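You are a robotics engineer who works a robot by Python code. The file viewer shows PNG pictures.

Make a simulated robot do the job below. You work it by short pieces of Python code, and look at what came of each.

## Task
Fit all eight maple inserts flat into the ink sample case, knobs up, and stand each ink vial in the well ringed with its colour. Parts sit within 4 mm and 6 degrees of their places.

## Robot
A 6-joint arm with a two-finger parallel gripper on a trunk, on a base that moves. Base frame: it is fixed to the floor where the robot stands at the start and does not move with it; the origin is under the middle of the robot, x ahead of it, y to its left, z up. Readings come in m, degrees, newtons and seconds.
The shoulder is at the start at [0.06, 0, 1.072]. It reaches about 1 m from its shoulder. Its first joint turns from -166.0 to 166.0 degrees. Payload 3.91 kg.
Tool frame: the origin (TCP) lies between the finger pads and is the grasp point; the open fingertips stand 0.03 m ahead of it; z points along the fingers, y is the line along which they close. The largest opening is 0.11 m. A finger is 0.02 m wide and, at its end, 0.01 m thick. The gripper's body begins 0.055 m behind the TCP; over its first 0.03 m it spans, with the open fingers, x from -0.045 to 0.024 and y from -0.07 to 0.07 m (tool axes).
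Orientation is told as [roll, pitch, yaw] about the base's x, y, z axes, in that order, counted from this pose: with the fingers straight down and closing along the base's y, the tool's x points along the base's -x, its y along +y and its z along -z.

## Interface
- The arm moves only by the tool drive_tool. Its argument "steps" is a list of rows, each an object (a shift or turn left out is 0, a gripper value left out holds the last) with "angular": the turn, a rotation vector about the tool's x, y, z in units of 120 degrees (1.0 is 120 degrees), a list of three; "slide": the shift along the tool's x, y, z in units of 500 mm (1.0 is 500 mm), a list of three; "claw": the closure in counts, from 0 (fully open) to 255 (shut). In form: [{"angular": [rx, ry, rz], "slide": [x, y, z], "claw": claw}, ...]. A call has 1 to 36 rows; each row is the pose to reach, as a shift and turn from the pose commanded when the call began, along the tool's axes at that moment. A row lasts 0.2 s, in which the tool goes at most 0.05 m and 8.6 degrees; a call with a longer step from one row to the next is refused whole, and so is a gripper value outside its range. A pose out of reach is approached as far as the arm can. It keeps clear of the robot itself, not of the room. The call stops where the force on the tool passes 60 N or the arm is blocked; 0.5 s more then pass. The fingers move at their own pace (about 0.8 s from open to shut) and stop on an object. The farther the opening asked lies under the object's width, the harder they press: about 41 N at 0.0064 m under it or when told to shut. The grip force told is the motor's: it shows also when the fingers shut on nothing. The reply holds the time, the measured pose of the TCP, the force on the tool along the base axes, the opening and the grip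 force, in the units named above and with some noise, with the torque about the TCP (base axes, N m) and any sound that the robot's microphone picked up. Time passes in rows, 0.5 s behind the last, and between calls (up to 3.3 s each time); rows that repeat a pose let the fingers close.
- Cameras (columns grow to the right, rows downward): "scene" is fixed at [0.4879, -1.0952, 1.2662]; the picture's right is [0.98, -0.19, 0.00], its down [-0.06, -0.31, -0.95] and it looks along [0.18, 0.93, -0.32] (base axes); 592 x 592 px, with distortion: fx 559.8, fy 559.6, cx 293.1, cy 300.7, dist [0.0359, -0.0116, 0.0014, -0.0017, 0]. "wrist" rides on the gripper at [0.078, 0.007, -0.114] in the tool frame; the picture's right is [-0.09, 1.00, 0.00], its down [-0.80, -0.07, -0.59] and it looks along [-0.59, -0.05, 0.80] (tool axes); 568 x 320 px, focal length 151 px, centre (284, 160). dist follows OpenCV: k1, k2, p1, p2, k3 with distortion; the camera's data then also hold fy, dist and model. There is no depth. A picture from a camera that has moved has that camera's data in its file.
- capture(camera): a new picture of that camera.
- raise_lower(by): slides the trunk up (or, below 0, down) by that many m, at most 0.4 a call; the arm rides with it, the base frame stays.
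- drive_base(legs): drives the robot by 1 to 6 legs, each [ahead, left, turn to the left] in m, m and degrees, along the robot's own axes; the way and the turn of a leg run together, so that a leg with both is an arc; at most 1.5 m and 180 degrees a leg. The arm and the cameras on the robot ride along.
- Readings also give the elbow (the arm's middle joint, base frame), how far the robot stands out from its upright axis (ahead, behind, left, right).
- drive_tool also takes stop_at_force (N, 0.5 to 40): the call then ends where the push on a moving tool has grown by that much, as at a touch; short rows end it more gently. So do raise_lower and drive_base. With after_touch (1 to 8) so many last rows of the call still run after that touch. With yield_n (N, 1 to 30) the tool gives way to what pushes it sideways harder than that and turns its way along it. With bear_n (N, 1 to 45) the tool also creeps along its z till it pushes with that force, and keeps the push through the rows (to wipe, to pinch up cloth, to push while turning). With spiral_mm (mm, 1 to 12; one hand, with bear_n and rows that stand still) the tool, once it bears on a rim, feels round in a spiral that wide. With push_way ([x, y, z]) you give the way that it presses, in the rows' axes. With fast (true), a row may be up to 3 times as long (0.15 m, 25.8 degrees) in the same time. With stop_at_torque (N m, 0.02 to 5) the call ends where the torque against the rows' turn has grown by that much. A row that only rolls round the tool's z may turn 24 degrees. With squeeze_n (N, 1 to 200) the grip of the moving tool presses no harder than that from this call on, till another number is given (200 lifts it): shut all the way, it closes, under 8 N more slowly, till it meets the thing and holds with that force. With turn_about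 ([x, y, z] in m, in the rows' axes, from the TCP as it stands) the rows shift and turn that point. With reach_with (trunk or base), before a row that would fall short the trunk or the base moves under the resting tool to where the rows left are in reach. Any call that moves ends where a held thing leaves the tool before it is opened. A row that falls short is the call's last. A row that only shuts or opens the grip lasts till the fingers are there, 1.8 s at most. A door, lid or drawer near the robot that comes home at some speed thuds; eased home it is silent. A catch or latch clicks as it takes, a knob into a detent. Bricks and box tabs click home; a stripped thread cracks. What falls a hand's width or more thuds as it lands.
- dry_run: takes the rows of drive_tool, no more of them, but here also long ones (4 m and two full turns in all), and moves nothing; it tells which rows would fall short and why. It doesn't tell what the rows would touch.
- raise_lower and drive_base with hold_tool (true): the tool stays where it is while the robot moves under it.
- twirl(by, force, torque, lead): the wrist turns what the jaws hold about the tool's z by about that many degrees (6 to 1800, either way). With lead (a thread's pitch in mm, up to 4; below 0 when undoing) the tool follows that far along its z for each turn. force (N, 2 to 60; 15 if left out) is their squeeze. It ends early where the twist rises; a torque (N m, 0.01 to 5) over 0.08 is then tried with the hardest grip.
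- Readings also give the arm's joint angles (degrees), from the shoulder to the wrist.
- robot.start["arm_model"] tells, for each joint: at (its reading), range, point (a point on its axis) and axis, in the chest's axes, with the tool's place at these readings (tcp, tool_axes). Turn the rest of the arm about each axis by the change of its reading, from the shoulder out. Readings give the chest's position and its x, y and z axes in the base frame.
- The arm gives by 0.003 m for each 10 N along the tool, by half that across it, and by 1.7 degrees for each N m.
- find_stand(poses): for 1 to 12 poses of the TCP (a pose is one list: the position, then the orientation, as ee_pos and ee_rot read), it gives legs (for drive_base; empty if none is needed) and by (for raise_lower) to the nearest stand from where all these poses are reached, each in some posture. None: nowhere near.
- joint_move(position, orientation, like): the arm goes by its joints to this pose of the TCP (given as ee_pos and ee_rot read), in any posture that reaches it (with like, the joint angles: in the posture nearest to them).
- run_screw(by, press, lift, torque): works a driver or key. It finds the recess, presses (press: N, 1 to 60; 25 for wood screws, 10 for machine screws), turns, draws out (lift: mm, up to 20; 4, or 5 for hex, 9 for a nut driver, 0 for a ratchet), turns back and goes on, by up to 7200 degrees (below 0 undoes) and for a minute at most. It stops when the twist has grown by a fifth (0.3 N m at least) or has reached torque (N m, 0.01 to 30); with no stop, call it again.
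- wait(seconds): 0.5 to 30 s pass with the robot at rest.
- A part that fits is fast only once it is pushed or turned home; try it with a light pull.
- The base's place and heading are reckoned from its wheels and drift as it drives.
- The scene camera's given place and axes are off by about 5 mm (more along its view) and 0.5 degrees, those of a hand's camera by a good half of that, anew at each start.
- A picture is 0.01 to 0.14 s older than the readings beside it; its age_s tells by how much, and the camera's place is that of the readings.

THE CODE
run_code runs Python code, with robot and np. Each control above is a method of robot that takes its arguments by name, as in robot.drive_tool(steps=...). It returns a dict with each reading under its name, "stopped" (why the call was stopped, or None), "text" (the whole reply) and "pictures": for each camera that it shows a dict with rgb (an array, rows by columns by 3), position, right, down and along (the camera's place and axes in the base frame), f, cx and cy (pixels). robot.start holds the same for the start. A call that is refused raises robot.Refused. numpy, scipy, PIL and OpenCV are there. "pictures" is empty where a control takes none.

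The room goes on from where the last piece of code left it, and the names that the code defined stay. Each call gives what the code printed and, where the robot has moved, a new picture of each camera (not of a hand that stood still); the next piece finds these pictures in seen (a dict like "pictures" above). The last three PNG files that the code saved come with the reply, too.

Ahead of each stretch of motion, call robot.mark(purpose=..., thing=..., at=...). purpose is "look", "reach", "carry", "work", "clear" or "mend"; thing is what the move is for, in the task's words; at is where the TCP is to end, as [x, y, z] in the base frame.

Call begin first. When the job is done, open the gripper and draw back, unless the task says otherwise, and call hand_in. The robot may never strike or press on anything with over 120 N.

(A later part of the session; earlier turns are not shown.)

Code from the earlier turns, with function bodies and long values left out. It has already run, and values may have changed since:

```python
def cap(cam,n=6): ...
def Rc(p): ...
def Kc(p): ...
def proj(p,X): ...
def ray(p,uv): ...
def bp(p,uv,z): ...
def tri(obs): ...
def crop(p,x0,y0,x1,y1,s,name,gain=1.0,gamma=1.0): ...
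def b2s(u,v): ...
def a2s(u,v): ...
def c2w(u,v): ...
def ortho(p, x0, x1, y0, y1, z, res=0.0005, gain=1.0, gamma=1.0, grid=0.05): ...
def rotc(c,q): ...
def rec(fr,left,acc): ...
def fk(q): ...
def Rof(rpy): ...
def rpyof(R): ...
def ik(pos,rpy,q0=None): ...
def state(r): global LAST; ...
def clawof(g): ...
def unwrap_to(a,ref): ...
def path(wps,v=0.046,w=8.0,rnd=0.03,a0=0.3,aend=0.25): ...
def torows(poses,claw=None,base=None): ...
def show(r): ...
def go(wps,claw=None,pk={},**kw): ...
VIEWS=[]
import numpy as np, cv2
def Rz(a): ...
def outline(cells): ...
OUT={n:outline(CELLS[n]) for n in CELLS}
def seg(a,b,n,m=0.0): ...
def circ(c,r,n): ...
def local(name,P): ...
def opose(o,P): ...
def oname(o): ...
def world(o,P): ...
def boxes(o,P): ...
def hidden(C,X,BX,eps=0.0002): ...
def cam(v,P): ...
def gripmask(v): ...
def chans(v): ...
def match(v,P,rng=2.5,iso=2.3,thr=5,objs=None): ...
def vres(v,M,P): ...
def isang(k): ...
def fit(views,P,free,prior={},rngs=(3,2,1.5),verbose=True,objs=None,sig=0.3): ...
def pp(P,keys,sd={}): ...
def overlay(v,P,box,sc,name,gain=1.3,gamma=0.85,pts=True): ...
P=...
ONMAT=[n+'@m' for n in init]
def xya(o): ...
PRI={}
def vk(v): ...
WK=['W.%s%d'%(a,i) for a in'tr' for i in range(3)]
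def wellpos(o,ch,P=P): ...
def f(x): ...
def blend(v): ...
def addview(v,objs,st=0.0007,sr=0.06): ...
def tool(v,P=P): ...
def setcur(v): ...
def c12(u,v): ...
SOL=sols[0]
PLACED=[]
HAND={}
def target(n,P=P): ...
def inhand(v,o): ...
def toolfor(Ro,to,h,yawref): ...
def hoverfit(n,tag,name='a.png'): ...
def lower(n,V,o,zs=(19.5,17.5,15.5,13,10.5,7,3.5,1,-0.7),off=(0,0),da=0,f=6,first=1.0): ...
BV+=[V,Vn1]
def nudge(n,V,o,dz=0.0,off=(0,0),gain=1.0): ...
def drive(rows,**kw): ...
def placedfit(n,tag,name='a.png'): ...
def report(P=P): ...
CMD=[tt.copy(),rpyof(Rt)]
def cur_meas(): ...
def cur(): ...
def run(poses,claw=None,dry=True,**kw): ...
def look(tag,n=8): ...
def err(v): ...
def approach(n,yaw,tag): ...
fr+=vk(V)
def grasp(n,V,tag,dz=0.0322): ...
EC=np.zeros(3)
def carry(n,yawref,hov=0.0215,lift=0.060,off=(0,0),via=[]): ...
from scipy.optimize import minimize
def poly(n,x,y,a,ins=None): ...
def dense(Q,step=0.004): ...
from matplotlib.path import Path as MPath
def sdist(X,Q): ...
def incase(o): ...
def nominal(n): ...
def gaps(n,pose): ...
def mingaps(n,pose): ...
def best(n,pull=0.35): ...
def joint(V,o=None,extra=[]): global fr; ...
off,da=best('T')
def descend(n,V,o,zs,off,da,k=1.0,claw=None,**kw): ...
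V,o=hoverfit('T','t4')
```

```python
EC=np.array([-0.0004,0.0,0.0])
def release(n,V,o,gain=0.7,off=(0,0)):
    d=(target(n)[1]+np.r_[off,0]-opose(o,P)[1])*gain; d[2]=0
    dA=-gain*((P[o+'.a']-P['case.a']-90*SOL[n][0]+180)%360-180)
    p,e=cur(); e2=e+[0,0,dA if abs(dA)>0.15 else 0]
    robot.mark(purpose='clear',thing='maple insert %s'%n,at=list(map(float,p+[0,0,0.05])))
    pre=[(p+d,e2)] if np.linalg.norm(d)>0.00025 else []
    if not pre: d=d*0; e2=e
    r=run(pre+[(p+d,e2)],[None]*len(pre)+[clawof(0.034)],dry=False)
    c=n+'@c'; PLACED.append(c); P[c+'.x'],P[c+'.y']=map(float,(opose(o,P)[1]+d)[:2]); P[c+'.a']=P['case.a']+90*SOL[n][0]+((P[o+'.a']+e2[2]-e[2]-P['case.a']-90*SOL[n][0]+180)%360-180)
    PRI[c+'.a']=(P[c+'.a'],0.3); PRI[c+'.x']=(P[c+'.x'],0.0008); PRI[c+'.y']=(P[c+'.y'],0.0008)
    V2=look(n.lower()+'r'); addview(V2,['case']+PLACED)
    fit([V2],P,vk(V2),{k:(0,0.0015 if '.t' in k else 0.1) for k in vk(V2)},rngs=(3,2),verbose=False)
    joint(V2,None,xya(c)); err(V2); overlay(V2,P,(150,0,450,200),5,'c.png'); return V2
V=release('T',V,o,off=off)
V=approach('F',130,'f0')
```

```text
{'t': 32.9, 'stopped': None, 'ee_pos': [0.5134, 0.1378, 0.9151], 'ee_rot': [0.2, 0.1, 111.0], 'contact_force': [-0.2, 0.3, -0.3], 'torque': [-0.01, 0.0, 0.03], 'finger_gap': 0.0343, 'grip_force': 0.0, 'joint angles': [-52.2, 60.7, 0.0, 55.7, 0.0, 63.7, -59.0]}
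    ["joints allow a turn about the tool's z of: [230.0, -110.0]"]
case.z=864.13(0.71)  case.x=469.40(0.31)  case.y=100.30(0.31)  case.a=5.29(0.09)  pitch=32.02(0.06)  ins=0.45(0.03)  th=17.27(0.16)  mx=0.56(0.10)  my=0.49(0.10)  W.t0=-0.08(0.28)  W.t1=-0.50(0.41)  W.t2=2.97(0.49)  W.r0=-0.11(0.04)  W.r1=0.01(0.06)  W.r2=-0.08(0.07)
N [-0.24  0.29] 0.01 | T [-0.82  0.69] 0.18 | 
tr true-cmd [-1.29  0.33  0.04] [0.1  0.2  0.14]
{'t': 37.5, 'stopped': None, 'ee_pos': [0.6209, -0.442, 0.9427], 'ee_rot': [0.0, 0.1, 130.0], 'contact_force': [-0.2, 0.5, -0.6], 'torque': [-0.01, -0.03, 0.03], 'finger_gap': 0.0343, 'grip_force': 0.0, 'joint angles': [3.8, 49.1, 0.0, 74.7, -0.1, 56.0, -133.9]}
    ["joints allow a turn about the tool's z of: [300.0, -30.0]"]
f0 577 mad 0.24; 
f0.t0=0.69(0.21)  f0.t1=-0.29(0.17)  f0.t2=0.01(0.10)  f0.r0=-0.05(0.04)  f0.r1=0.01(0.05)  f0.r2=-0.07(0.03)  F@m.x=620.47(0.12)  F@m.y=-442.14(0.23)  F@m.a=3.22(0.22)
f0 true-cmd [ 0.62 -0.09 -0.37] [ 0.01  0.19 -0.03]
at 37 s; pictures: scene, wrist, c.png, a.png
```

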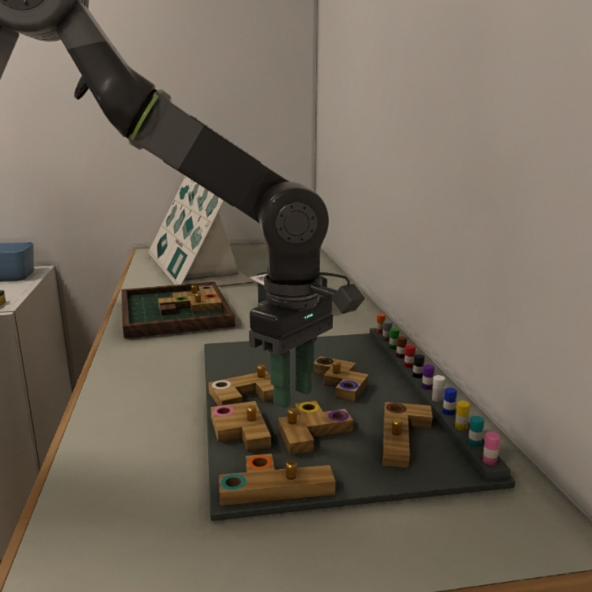

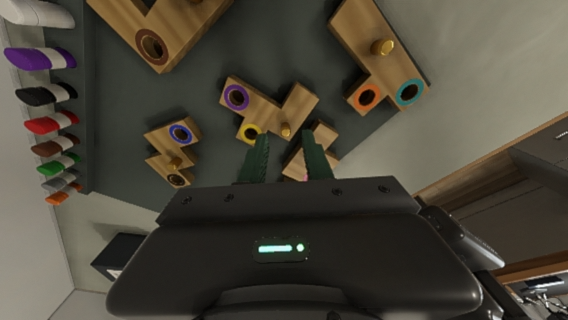

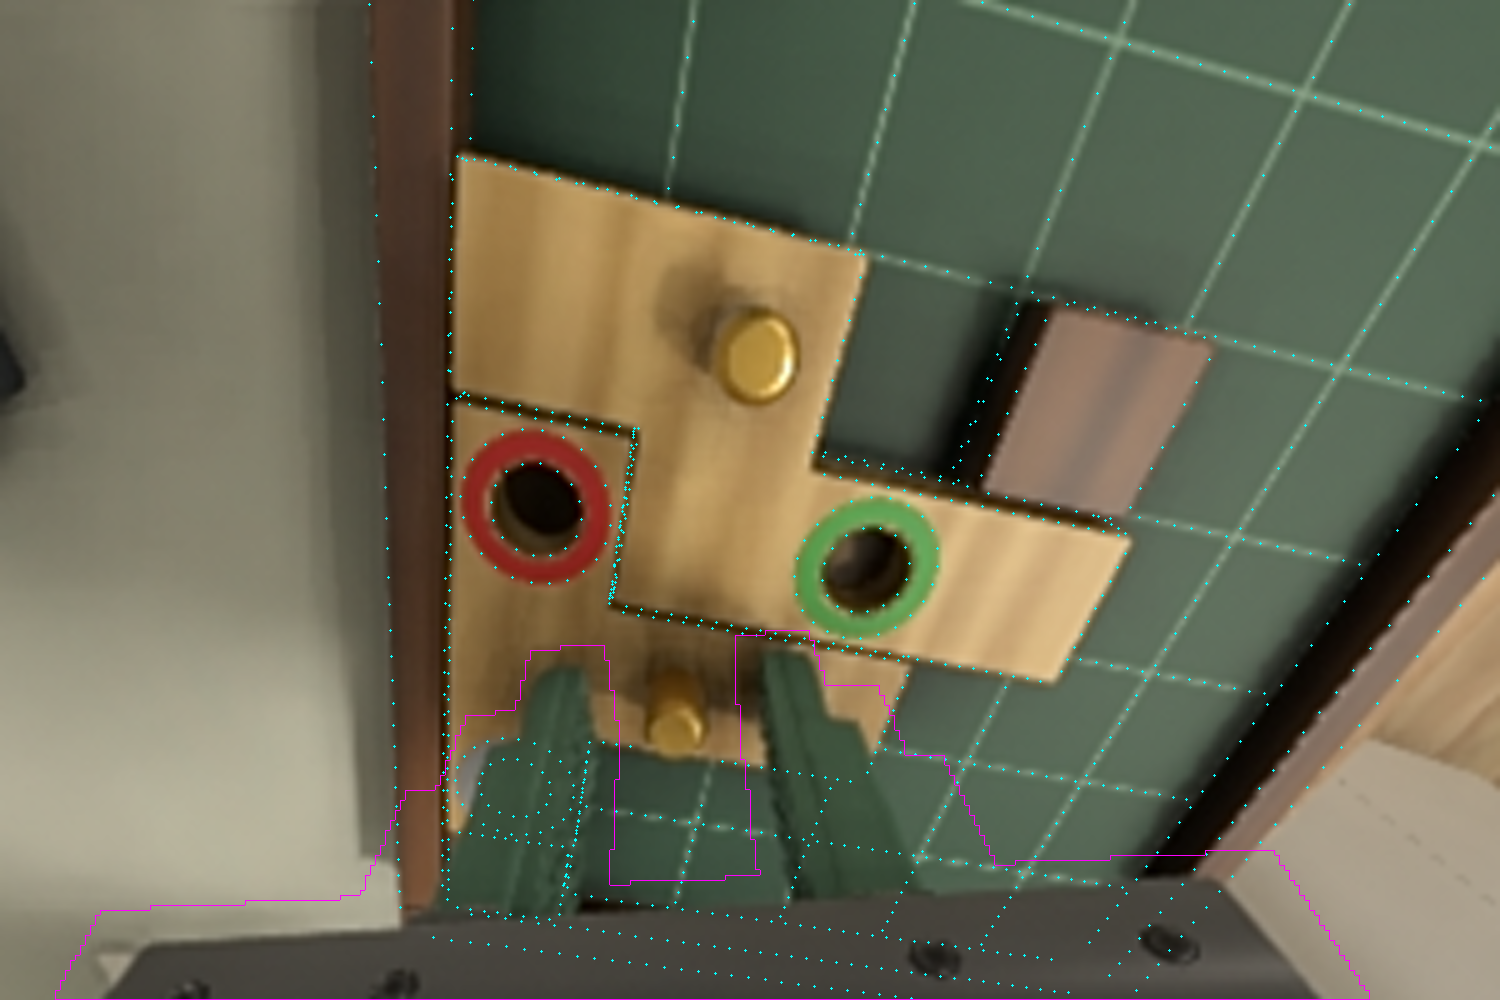

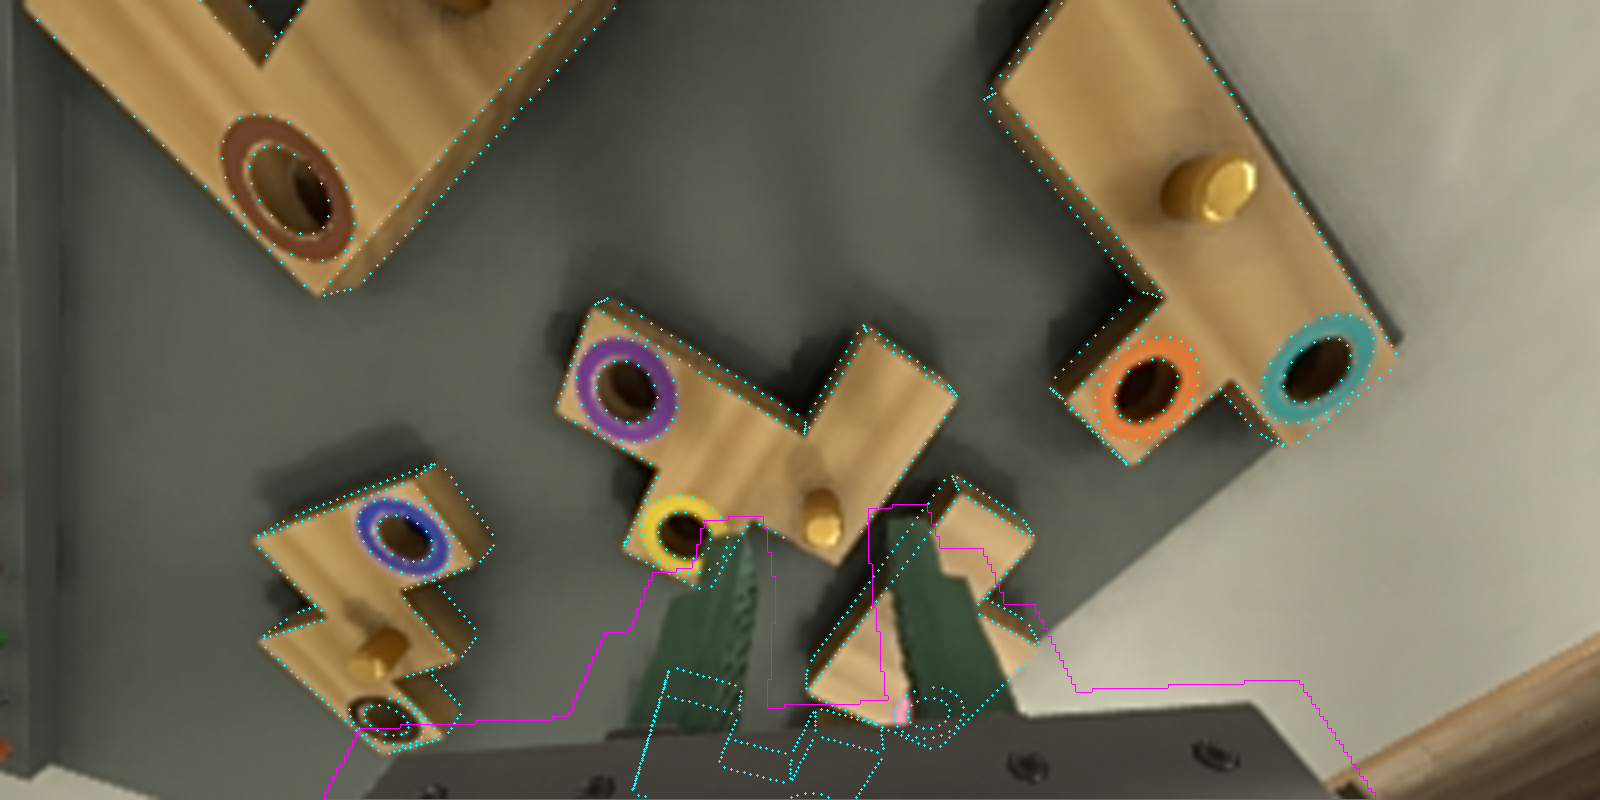

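```python
def best2(n,cap=1.7,verbose=True):
    x0=np.array(nominal(n)); sc=np.array([.001,.001,1]); FX=('wall','blk','corner')
    def sm(G,keys,T=0.15):
        ga=[np.sort(G[k])[:12]*1000 for k in keys if k in G]
        if not ga: return 5.
        ga=np.concatenate(ga); m=ga.min(); return m-T*np.log(np.exp(-(ga-m)/T).sum()/4)
    def f1(u):
        G=gaps(n,x0+np.r_[u[:2]*.001,u[2]]); return -min(sm(G,[k for k in G if k not in FX]),cap)+0.1*(u[0]**2+u[1]**2)+0.6*u[2]**2
    def f2(u):
        G=gaps(n,x0+np.r_[u[:2]*.001,u[2]]); return -min(sm(G,FX),1.5)+1.2*(u[0]**2+u[1]**2)+2*u[2]**2
    out=[]
    for f in(f1,f2):
        u=minimize(f,np.zeros(3),method='Nelder-Mead',options=dict(xatol=0.01,fatol=1e-3,initial_simplex=np.vstack([np.zeros(3),0.4*np.eye(3)]))).x
        if verbose: print(n,'offset',u.round(2),mingaps(n,x0+u*sc))
        out.append(((Rz(P['case.a'])@[u[0],u[1],0])[:2]/1000,u[2]))
    return out
def carry(n,yawref,hov=0.0212,lift=0.060,off=(0,0),da=0,via=[]):
    Ro,to=target(n); tp,te=toolfor(Rz(da)@Ro,to+np.r_[off,0],HAND[n],yawref); te[:2]=0; p,e=cur(); tp=tp-EC
    zc=tp[2]+lift
    ps=path([([p[0],p[1],zc-0.004],e)]+via+[([tp[0],tp[1],zc],te),(tp+[0,0,hov+0.0045],te)],rnd=0.02,a0=0.3,aend=0.16,w=8.3)
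    ps+=[(tp+[0,0,hov+0.0015],te),(tp+[0,0,hov],te)]
    print(len(ps),tp,te)
    robot.mark(purpose='carry',thing='maple insert %s'%n,at=list(map(float,tp)))
    return run(ps)
joint(V)
O1,O2=best2('F')
V=grasp('F',V,'f1')
EC=np.zeros(3)
r=carry('F',-48,off=O1[0],da=O1[1])
V,o=hoverfit('F','f2'); joint(V,o); err(V); print(mingaps('F',incase(o)))
for v in BV:
    if 'cmd' in v: err(v)
```

```text
case.z=864.17(0.68)  case.x=469.40(0.31)  case.y=100.29(0.31)  case.a=5.25(0.07)  pitch=32.02(0.05)  ins=0.47(0.03)  th=17.28(0.16)  mx=0.54(0.10)  my=0.48(0.10)  W.t0=-0.11(0.26)  W.t1=-0.51(0.40)  W.t2=2.96(0.49)  W.r0=-0.09(0.04)  W.r1=-0.00(0.05)  W.r2=-0.04(0.06)
N [-0.26  0.28] -0.01 | T [-0.84  0.69] 0.20 | 
F offset [-1.12 -0.66  0.09] {'wall': 0.29, 'blk': -0.21, 'N': 1.83}
F offset [ 0.07 -0.02 -0.01] {'wall': 1.01, 'blk': 0.99, 'N': 0.62}
f0 true-cmd [ 0.06  0.09 -0.37] [0.   0.17 0.03]
{'t': 39.2, 'stopped': None, 'ee_pos': [0.6194, -0.4416, 0.9098], 'ee_rot': [0.1, 0.1, 130.0], 'contact_force': [0.2, -0.3, 0.9], 'torque': [-0.04, 0.0, 0.01], 'finger_gap': 0.0115, 'grip_force': 41.0, 'joint angles': [3.8, 52.2, 0.0, 75.6, -0.1, 52.1, -133.9]}
    ["joints allow a turn about the tool's z of: [300.0, -30.0]"]
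f1 614 mad 0.22; 
f1.t0=0.91(0.17)  f1.t1=-0.19(0.13)  f1.t2=-1.15(0.08)  f1.r0=-0.07(0.04)  f1.r1=0.04(0.05)  f1.r2=-0.04(0.02)  F@g.x=619.90(0.10)  F@g.y=-441.96(0.16)  F@g.a=4.01(0.14)  F@g.z=877.13(0.16)
f1 true-cmd [-0.3   0.18 -0.97] [0.05 0.11 0.02]
in hand [ 0.1  -0.16 31.49]
29 [0.49035772 0.03718392 0.91293893] [  0.          0.        -48.6503021]
{'t': 45.9, 'stopped': None, 'ee_pos': [0.4908, 0.0381, 0.9353], 'ee_rot': [0.2, 0.3, -48.6], 'contact_force': [0.1, 0.2, -1.1], 'torque': [0.04, -0.05, -0.01], 'finger_gap': 0.0115, 'grip_force': 40.5, 'joint angles': [-47.6, 49.9, 0.0, 74.9, 0.3, 54.9, 95.9]}
    ["joints allow a turn about the tool's z of: [70.0, -260.0]"]
f2 578 mad 0.17; 
f2.t0=-0.19(0.17)  f2.t1=-0.06(0.16)  f2.t2=-0.54(0.08)  f2.r0=-0.01(0.05)  f2.r1=-0.04(0.05)  f2.r2=0.07(0.03)  F@f2.x=491.17(0.12)  F@f2.y=37.41(0.18)  F@f2.a=-173.03(0.17)  F@f2.z=902.37(0.28)  F@f2.rx=-0.11(0.34)  F@f2.ry=-0.22(0.34)
in hand now [-0.04 -0.18 31.65] was [ 0.1  -0.16 31.49] turn [ 0.04 -0.43 -1.41]
off target mm [-2.000e-02 -5.700e-01  2.092e+01] deg 1.72
case.z=864.26(0.67)  case.x=469.40(0.29)  case.y=100.31(0.29)  case.a=5.25(0.07)  pitch=32.02(0.05)  ins=0.48(0.03)  th=17.32(0.13)  mx=0.59(0.09)  my=0.50(0.10)  W.t0=-0.17(0.25)  W.t1=-0.54(0.39)  W.t2=2.94(0.48)  W.r0=-0.11(0.03)  W.r1=0.01(0.05)  W.r2=-0.03(0.06)
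N [-0.22  0.18] -0.09 | T [-0.72  0.57] 0.22 | 
f2 true-cmd [ 1.    0.14 -0.04] [0.16 0.33 0.2 ]
{'wall': -1.02, 'blk': -0.44, 'N': 1.31}
t0 true-cmd [ 1.45 -0.61 -1.  ] [-0.05  0.12  0.  ]
t2 true-cmd [-1.66 -0.23  0.04] [-0.1   0.08  0.27]
tr true-cmd [-1.3   0.35  0.1 ] [0.1  0.19 0.13]
f0 true-cmd [ 0.07  0.1  -0.36] [-0.    0.17  0.03]
f2 true-cmd [ 1.    0.14 -0.04] [0.16 0.33 0.2 ]
at 46 s; pictures: scene, wrist, b.png, a.png
```

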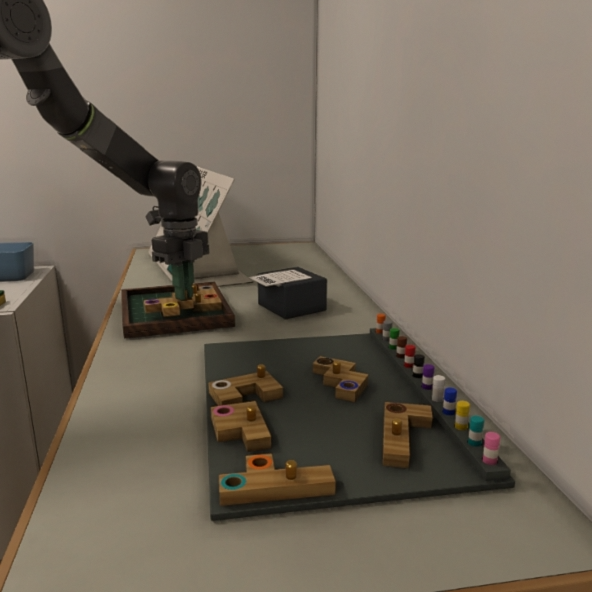

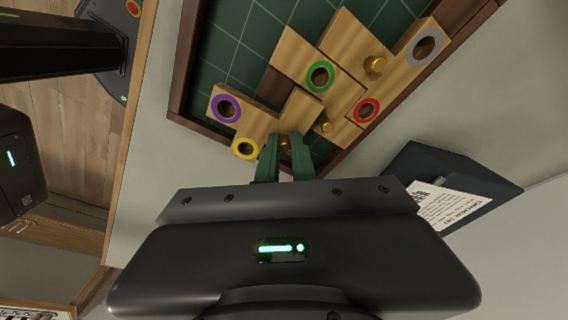

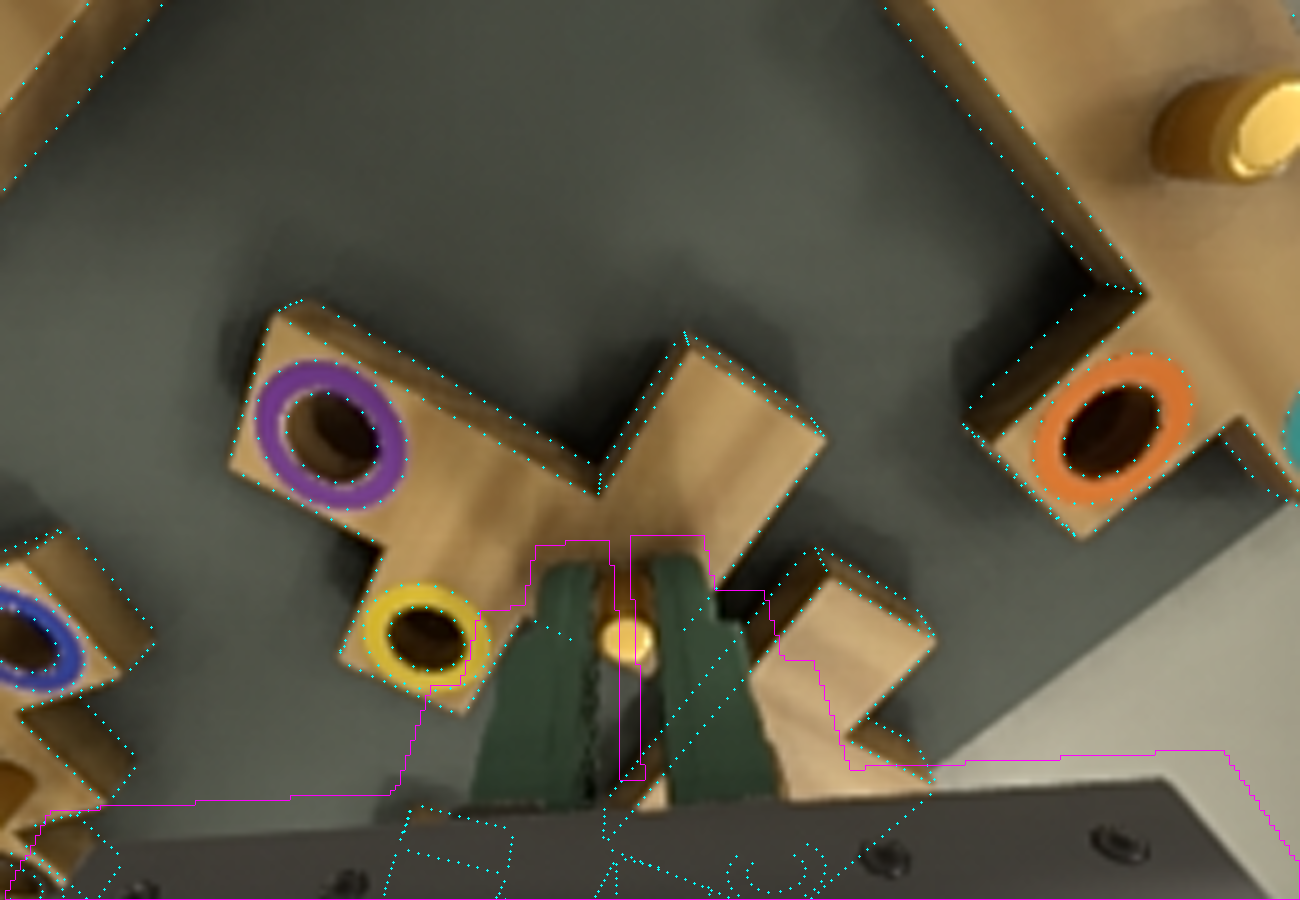

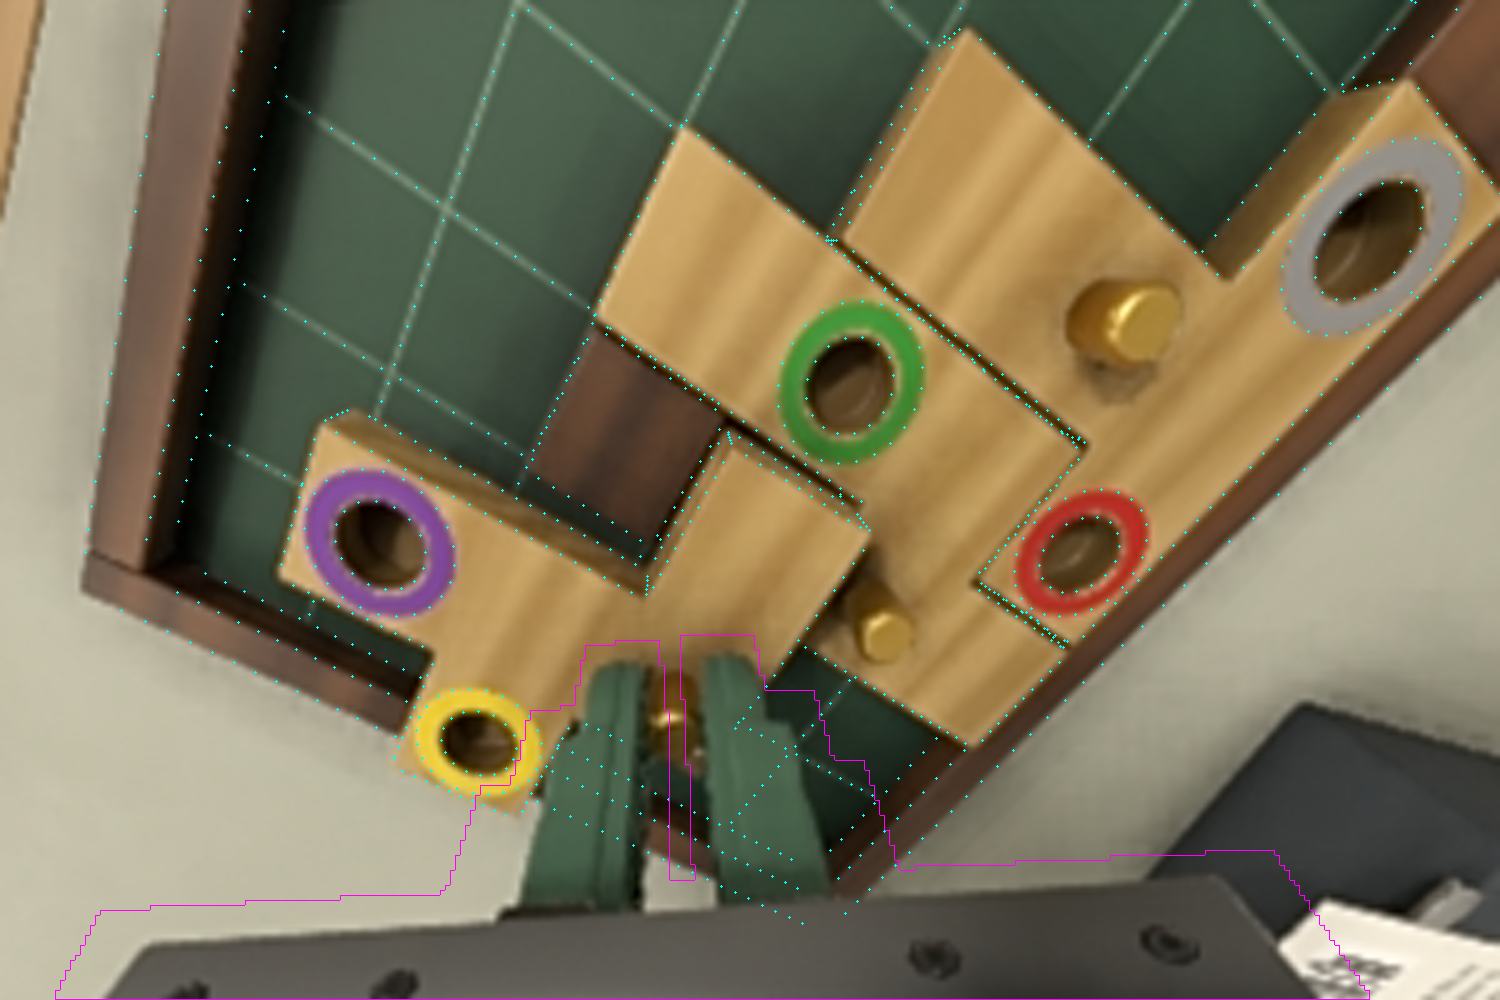

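```python
def epred(pos,yaw):
    """regression of the steady miss (true - commanded), x y in m, yaw in degrees"""
    vs=[v for v in VIEWS if 'cmd' in v and v['tag']+'.t0' in P and not v.get('noerr') and v.get('epoch',0)==EPOCH[0]]
    def K(a,b): # a,b: (x,y,yaw)
        d2=((a[:,None,:2]-b[None,:,:2])**2).sum(2); dy=np.radians(a[:,None,2]-b[None,:,2])
        return 0.7**2+0.6**2*np.exp(1j*dy)+0.5**2*np.exp(-d2/2/0.25**2)+0.3**2*np.exp(-d2/2/0.03**2-dy**2/2/0.3**2)
    A=np.array([[*v['cmd'][0][:2],v['cmd'][1][2]] for v in vs]); E=[];Yw=[]
    for v in vs:
        R,t=tool(v); d=(t-v['cmd'][0])*1000; E.append(d[0]+1j*d[1]); Yw.append(unwrap_to(rpyof(R)[2],v['cmd'][1][2])-v['cmd'][1][2])
    z=(K(np.array([[pos[0],pos[1],yaw]]),A)@np.linalg.solve(K(A,A)+0.45**2*np.eye(len(A)),np.array(E)))[0]
    return np.array([z.real,z.imag])/1000,float(np.mean(Yw))
EPOCH=[0]
def insert(n,V,o,O1,O2,f=6,z1=(19.6,18.2,16.8,15.4),zm=(14.6,13.9),z2=(12.6,11,8.5,5.5,2.5,0.5,-0.6)):
    R,t=tool(V); Ro,to=opose(o,P); Rg,tg=target(n); d,de=err(V); ep,ey=epred(CMD[0],CMD[1][2]); print('steady miss',(ep*1000).round(2),round(ey,2))
    h=(to-tg)[2]*1000; T=[]
    for off,da in(O1,O2):
        dA=(P['case.a']+90*SOL[n][0]+da-P[o+'.a']+180)%360-180
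        T.append((tg+np.r_[off,0]+Rz(dA)@(t-to)-np.r_[ep,d[2]],CMD[1]+[0,0,dA+de[2]-ey]))
    ps=[(T[0][0]+[0,0,z/1000],T[0][1]) for z in z1 if z<h]
    for z,w in zip(zm,(0.6,1)):
        if z<h: ps.append((T[0][0]*(1-w)+T[1][0]*w+[0,0,z/1000],T[0][1]*(1-w)+T[1][1]*w))
    ps+=[(T[1][0]+[0,0,z/1000],T[1][1]) for z in z2 if z<h]
    robot.mark(purpose='carry',thing='maple insert %s'%n,at=list(map(float,T[1][0])))
    print('step',((T[0][0]-CMD[0])*1000).round(2),((T[1][0]-CMD[0])*1000).round(2),(T[1][1]-CMD[1]).round(2))
    return run(ps,dry=False,stop_at_force=f)
HAND['F']=inhand(V,o)
r=insert('F',V,o,O1,O2)
V,o=hoverfit('F','f3'); err(V); print(mingaps('F',incase(o)))
```

```text
f2 true-cmd [ 1.    0.14 -0.04] [0.16 0.33 0.2 ]
steady miss [ 0.8  -0.08] 0.08
step [ -0.86   0.16 -20.65] [  0.26   0.9  -20.65] [ 0.    0.   -1.54]
{'t': 48.8, 'stopped': None, 'ee_pos': [0.4907, 0.039, 0.913], 'ee_rot': [-0.1, 0.2, -49.9], 'contact_force': [0.4, -0.4, -0.8], 'torque': [-0.02, -0.05, -0.03], 'finger_gap': 0.0115, 'grip_force': 41.1, 'joint angles': [-47.7, 51.9, 0.0, 75.1, 0.3, 52.8, 97.3]}
    ["joints allow a turn about the tool's z of: [70.0, -270.0]"]
f3 505 mad 0.18; 
f3.t0=-0.36(0.15)  f3.t1=-0.34(0.14)  f3.t2=0.51(0.07)  f3.r0=0.01(0.04)  f3.r1=-0.03(0.05)  f3.r2=0.07(0.03)  F@f3.x=490.73(0.15)  F@f3.y=37.99(0.29)  F@f3.a=-174.59(0.31)  F@f3.z=881.79(0.33)  F@f3.rx=-0.30(0.37)  F@f3.ry=-0.01(0.41)
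in hand now [-0.2  -0.28 31.83] was [-0.1  -0.22 31.87] turn [ 0.08 -0.11  0.13]
off target mm [-0.47 -0.01  0.21] deg 0.16
f3 true-cmd [0.24 0.13 0.73] [0.06 0.2  0.38]
{'wall': 0.94, 'blk': 0.39, 'N': 1.09}
at 49 s; pictures: scene, wrist, a.png
```

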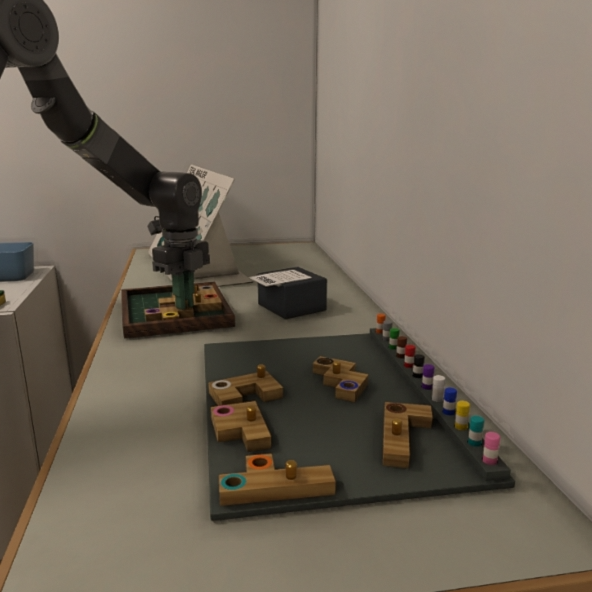

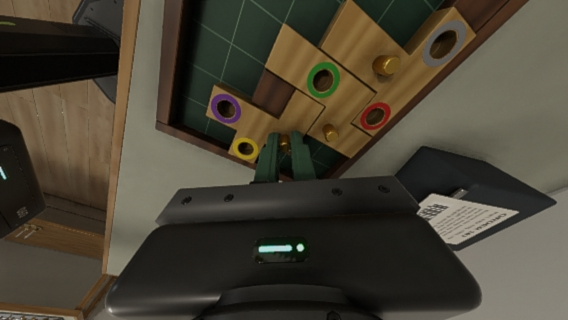

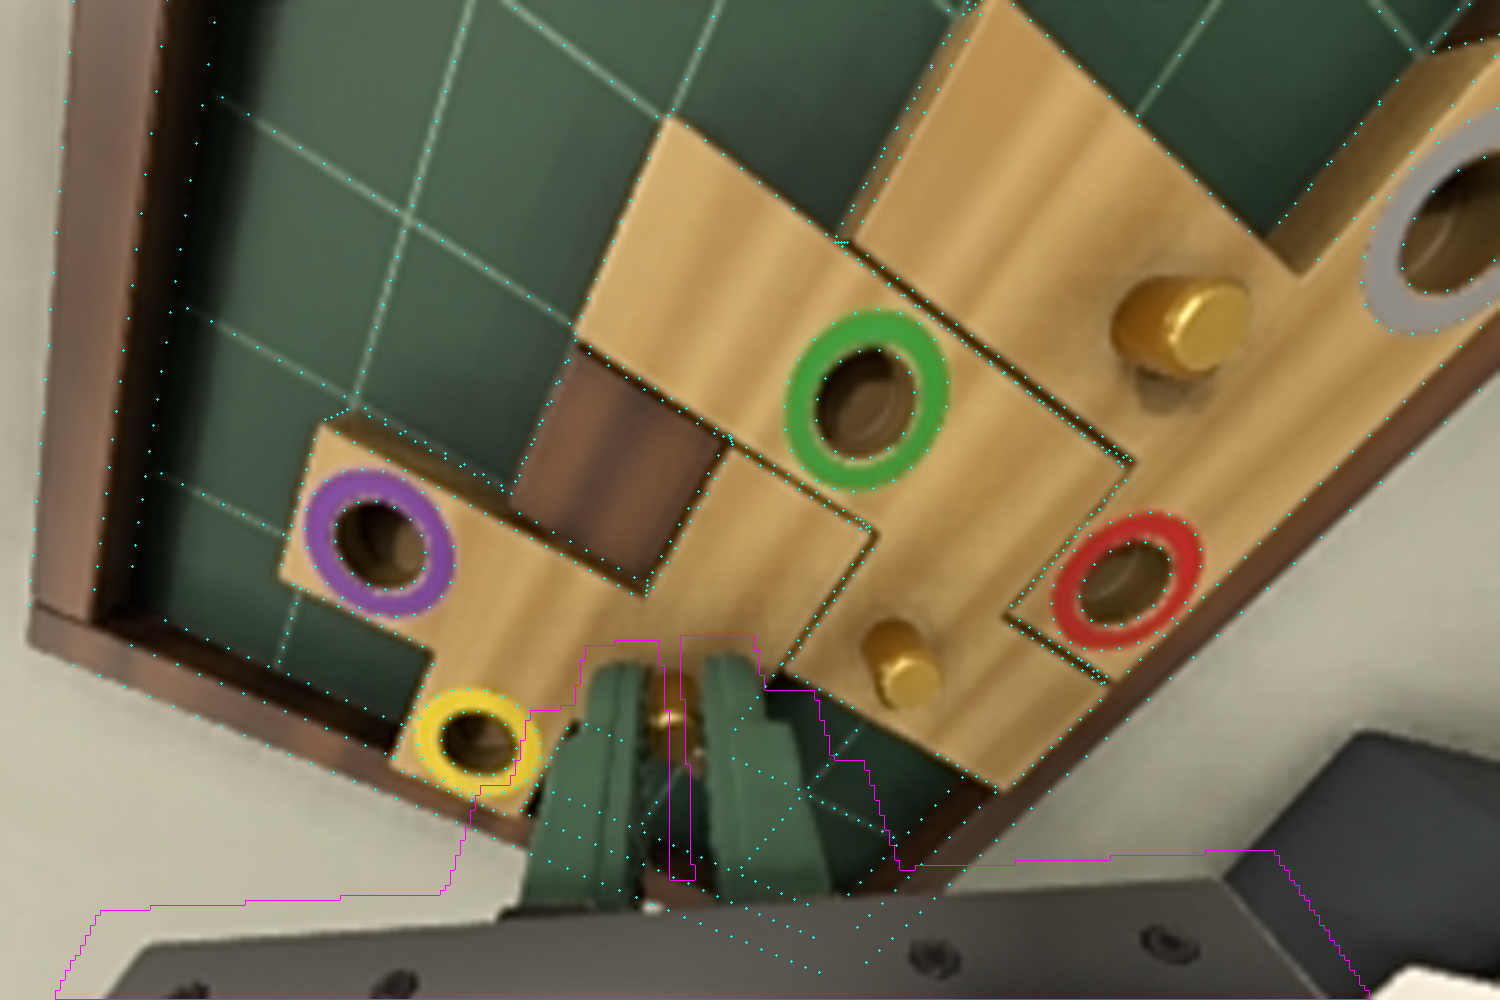

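```python
V=release('F',V,o,gain=0)
V=approach('W',-45,'w0b')
```

```text
{'t': 49.6, 'stopped': None, 'ee_pos': [0.4908, 0.0392, 0.913], 'ee_rot': [0.3, -0.2, -49.9], 'contact_force': [-0.4, -0.4, -0.5], 'torque': [0.02, 0.03, 0.04], 'finger_gap': 0.0341, 'grip_force': 0.0, 'joint angles': [-47.9, 51.9, 0.0, 75.3, -0.3, 52.5, 97.8]}
    ['mean force: [-0.26, -0.07, -0.27]', "joints allow a turn about the tool's z of: [70.0, -270.0]"]
case.z=864.20(0.66)  case.x=469.32(0.26)  case.y=100.31(0.26)  case.a=5.24(0.06)  pitch=32.03(0.05)  ins=0.48(0.02)  th=17.25(0.12)  mx=0.59(0.09)  my=0.49(0.10)  W.t0=-0.22(0.24)  W.t1=-0.61(0.39)  W.t2=2.89(0.48)  W.r0=-0.12(0.03)  W.r1=0.03(0.04)  W.r2=-0.02(0.05)
N [-0.21  0.12] -0.15 | T [-0.63  0.49] 0.19 | F [ 0.1  -0.08] 0.37 | 
fr true-cmd [0.34 0.21 0.75] [ 0.21 -0.16  0.32]
{'t': 53.2, 'stopped': None, 'ee_pos': [0.7212, -0.3121, 0.9441], 'ee_rot': [0.4, 0.1, -45.2], 'contact_force': [0.3, 0.0, 0.2], 'torque': [0.0, 0.02, 0.04], 'finger_gap': 0.0341, 'grip_force': 0.1, 'joint angles': [-8.0, 58.8, 0.0, 54.1, 0.2, 66.8, 53.0]}
    ["joints allow a turn about the tool's z of: [120.0, -220.0]"]
w0b 511 mad 0.26; 
w0b.t0=0.30(0.21)  w0b.t1=1.30(0.18)  w0b.t2=0.18(0.26)  w0b.r0=0.03(0.04)  w0b.r1=0.02(0.05)  w0b.r2=0.04(0.04)  W@m.x=717.21(0.23)  W@m.y=-310.58(0.19)  W@m.a=-36.70(0.22)
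w0b true-cmd [ 3.88 -1.1   1.  ] [ 0.15  0.12 -0.2 ]
at 53 s; pictures: scene, wrist, c.png, a.png
```

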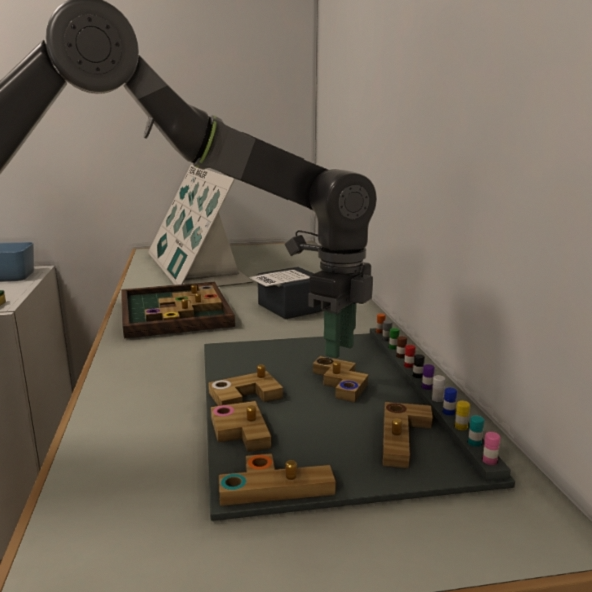

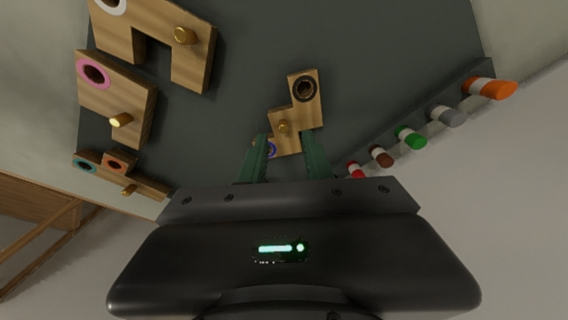

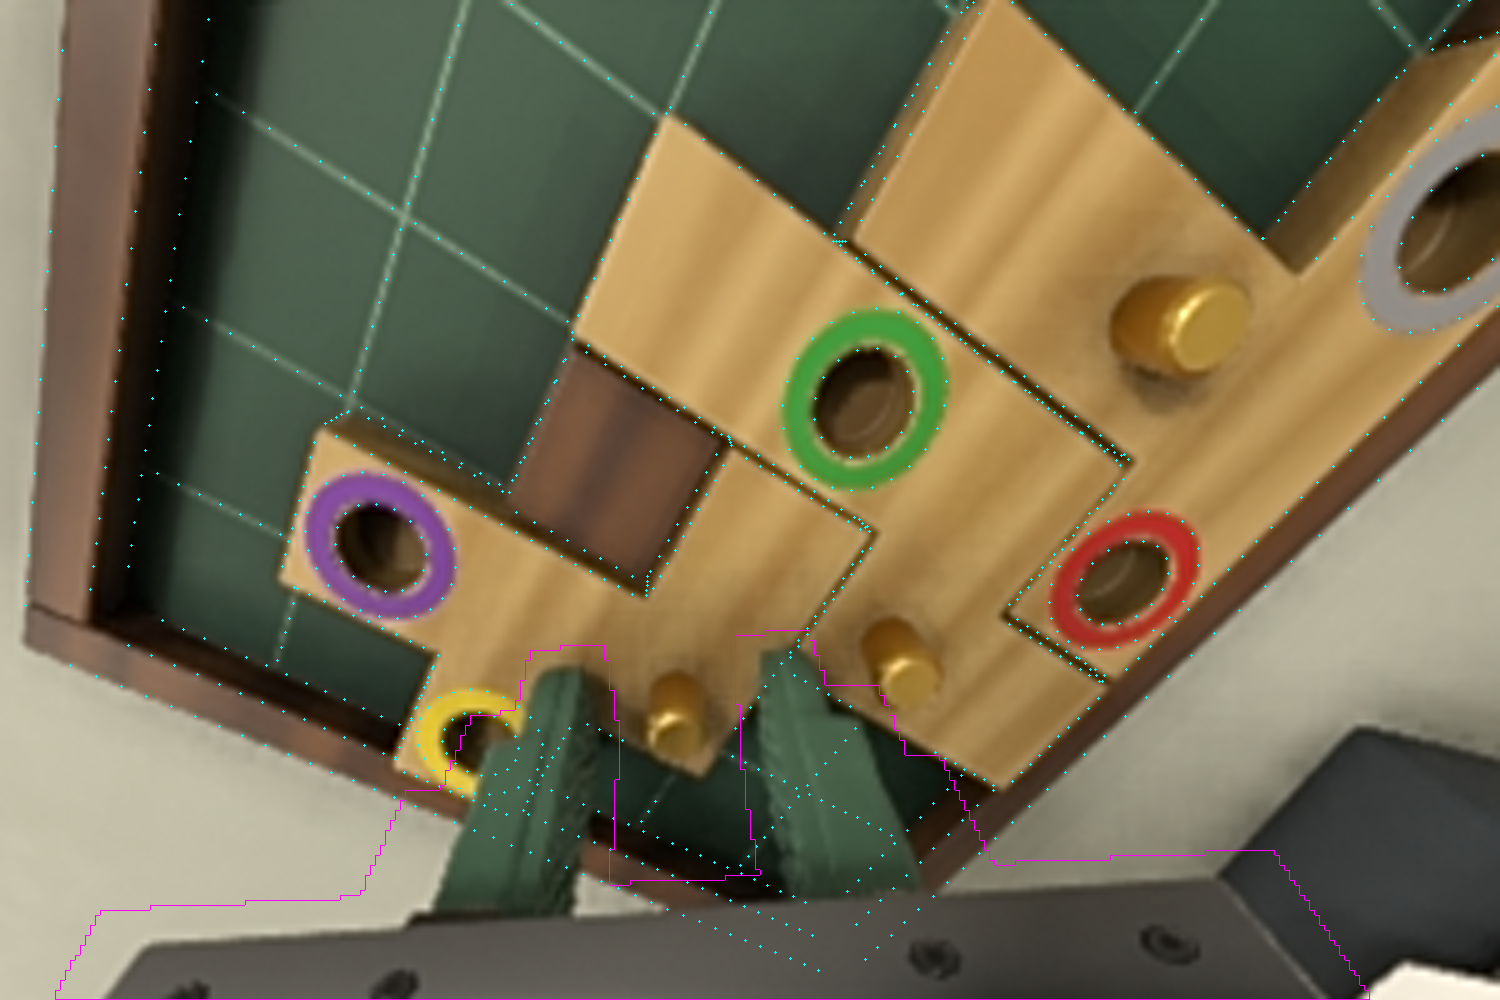

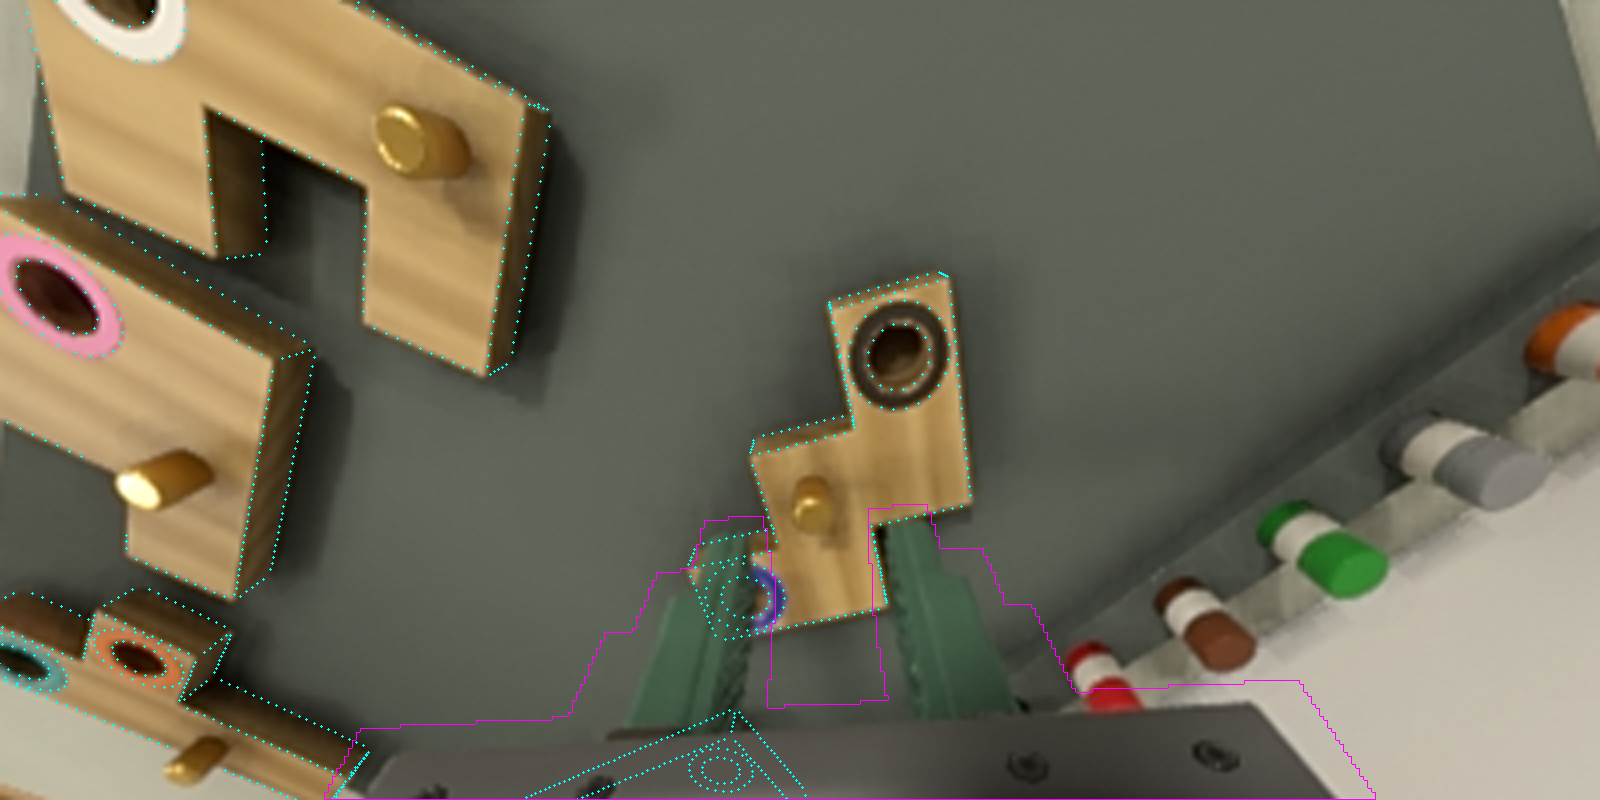

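```python
for v in VIEWS:
    if v['tag'] in('t0','t2','f0','w0b'): v['noerr']=True
def grasp(n,V,tag,dz=0.0325,k=0.45):
    d,de=err(V); k=opose(n+'@m',P)[1]-d*k; p,e=cur(); tgt=k+[0,0,dz]
    ps=path([([k[0],k[1],max(p[2]-0.014,tgt[2]+0.018)],e),(tgt,e)],v=0.02,rnd=0.006,a0=0.5,aend=0.3)
    robot.mark(purpose='reach',thing='maple insert %s'%n,at=list(map(float,tgt)))
    r=run(ps+[ps[-1]],[None]*len(ps)+[255])
    ONMAT.remove(n+'@m'); G=n+'@g'; V=look(tag); addview(V,ONMAT+['case']+PLACED+[G])
    for c in 'xya': P[G+'.'+c]=P[n+'@m.'+c]
    P[G+'.z']=P['zmat']; pr=dict(PRI); pr[G+'.z']=(P['zmat'],0.0002); pr[G+'.x']=(P[G+'.x'],0.001); pr[G+'.y']=(P[G+'.y'],0.001)
    sd=fit([V],P,vk(V)+xya(G)+[G+'.z'],pr,rngs=(4,3,2,1.5)); pp(P,sd,sd); err(V)
    HAND[n]=inhand(V,G); print('in hand',(HAND[n][1]*1000).round(2)); overlay(V,P,(160,20,420,200),5,'b.png')
    assert 0.009<r['finger_gap']<0.014
    return V
def fetch(n,V,yawref):
    global EC,O1,O2
    joint(V); O1,O2=best2(n); t=n.lower()+'_'
    V=grasp(n,V,t+'1')
    EC=np.r_[epred(target(n)[1],yawref)[0],0]; print('EC',EC*1000)
    r=carry(n,yawref,off=O1[0],da=O1[1])
    V,o=hoverfit(n,t+'2'); joint(V,o); err(V); print(mingaps(n,incase(o))); HAND[n]=inhand(V,o)
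    O1,O2=best2(n)
    return V,o
V,o=fetch('W',V,87)
```

```text
case.z=864.10(0.65)  case.x=469.29(0.26)  case.y=100.34(0.26)  case.a=5.22(0.06)  pitch=32.04(0.04)  ins=0.50(0.02)  th=17.28(0.12)  mx=0.59(0.09)  my=0.50(0.10)  W.t0=-0.13(0.23)  W.t1=-0.65(0.39)  W.t2=2.86(0.48)  W.r0=-0.11(0.03)  W.r1=0.02(0.04)  W.r2=-0.01(0.05)
N [-0.22  0.11] -0.16 | T [-0.65  0.5 ] 0.19 | F [ 0.12 -0.05] 0.38 | 
W offset [-1.55  1.32  0.07] {'blk': 3.41, 'N': 1.97, 'T': 1.87}
W offset [0. 0. 0.] {'blk': 1.44, 'N': 0.67, 'T': 0.31}
w0b true-cmd [ 3.82 -1.46  0.93] [ 0.14  0.11 -0.21]
{'t': 55.0, 'stopped': None, 'ee_pos': [0.7166, -0.31, 0.9088], 'ee_rot': [0.2, 0.1, -44.7], 'contact_force': [0.7, -0.8, 0.4], 'torque': [-0.03, 0.03, 0.03], 'finger_gap': 0.0114, 'grip_force': 41.2, 'joint angles': [-8.2, 61.2, 0.0, 55.9, 0.2, 62.7, 52.7]}
    ["joints allow a turn about the tool's z of: [120.0, -220.0]"]
w_1 542 mad 0.26; 
w_1.t0=0.07(0.17)  w_1.t1=0.35(0.12)  w_1.t2=0.06(0.22)  w_1.r0=-0.03(0.04)  w_1.r1=0.04(0.05)  w_1.r2=-0.04(0.04)  W@g.x=717.52(0.27)  W@g.y=-310.56(0.16)  W@g.a=-36.67(0.28)  W@g.z=876.98(0.19)
w_1 true-cmd [ 1.48  0.37 -0.73] [0.16 0.18 0.33]
in hand [-1.04 -0.18 31.34]
EC [-0.64826994  0.43950201  0.        ]
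24 [0.44927318 0.1305789  0.91272678] [ 0.          0.         87.28394233]
{'t': 60.8, 'stopped': None, 'ee_pos': [0.4492, 0.1306, 0.9349], 'ee_rot': [-0.1, -0.4, 87.3], 'contact_force': [-0.1, 0.0, -1.3], 'torque': [0.02, 0.03, 0.03], 'finger_gap': 0.0114, 'grip_force': 40.8, 'joint angles': [-56.5, 53.6, 0.0, 66.9, 0.1, 59.0, -31.0]}
    ["joints allow a turn about the tool's z of: [200.0, -140.0]"]
w_2 500 mad 0.20; 
w_2.t0=0.13(0.18)  w_2.t1=0.15(0.17)  w_2.t2=0.43(0.11)  w_2.r0=0.01(0.05)  w_2.r1=-0.02(0.05)  w_2.r2=-0.02(0.03)  W@w_2.x=450.04(0.19)  W@w_2.y=131.76(0.20)  W@w_2.a=95.30(0.29)  W@w_2.z=903.13(0.34)  W@w_2.rx=0.06(0.41)  W@w_2.ry=0.06(0.43)
in hand now [-1.03 -0.08 31.26] was [-1.04 -0.18 31.34] turn [-0.38  0.36 -0.04]
off target mm [-0.39  0.97 21.74] deg 0.08
case.z=864.05(0.64)  case.x=469.30(0.24)  case.y=100.28(0.25)  case.a=5.22(0.06)  pitch=32.04(0.04)  ins=0.50(0.02)  th=17.31(0.11)  mx=0.66(0.09)  my=0.55(0.10)  W.t0=-0.14(0.22)  W.t1=-0.65(0.38)  W.t2=2.86(0.48)  W.r0=-0.11(0.03)  W.r1=0.01(0.04)  W.r2=-0.01(0.05)
N [-0.2   0.11] -0.17 | T [-0.64  0.51] 0.18 | F [0.17 0.36] 0.66 | 
w_2 true-cmd [ 0.5  -0.01  0.42] [-0.15 -0.23 -0.03]
{'blk': 2.3, 'N': 1.05, 'T': 0.62}
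W offset [-1.54  1.31  0.06] {'blk': 3.41, 'N': 1.96, 'T': 1.88}
W offset [0. 0. 0.] {'blk': 1.44, 'N': 0.66, 'T': 0.33}
at 61 s; pictures: scene, wrist, b.png, a.png
```

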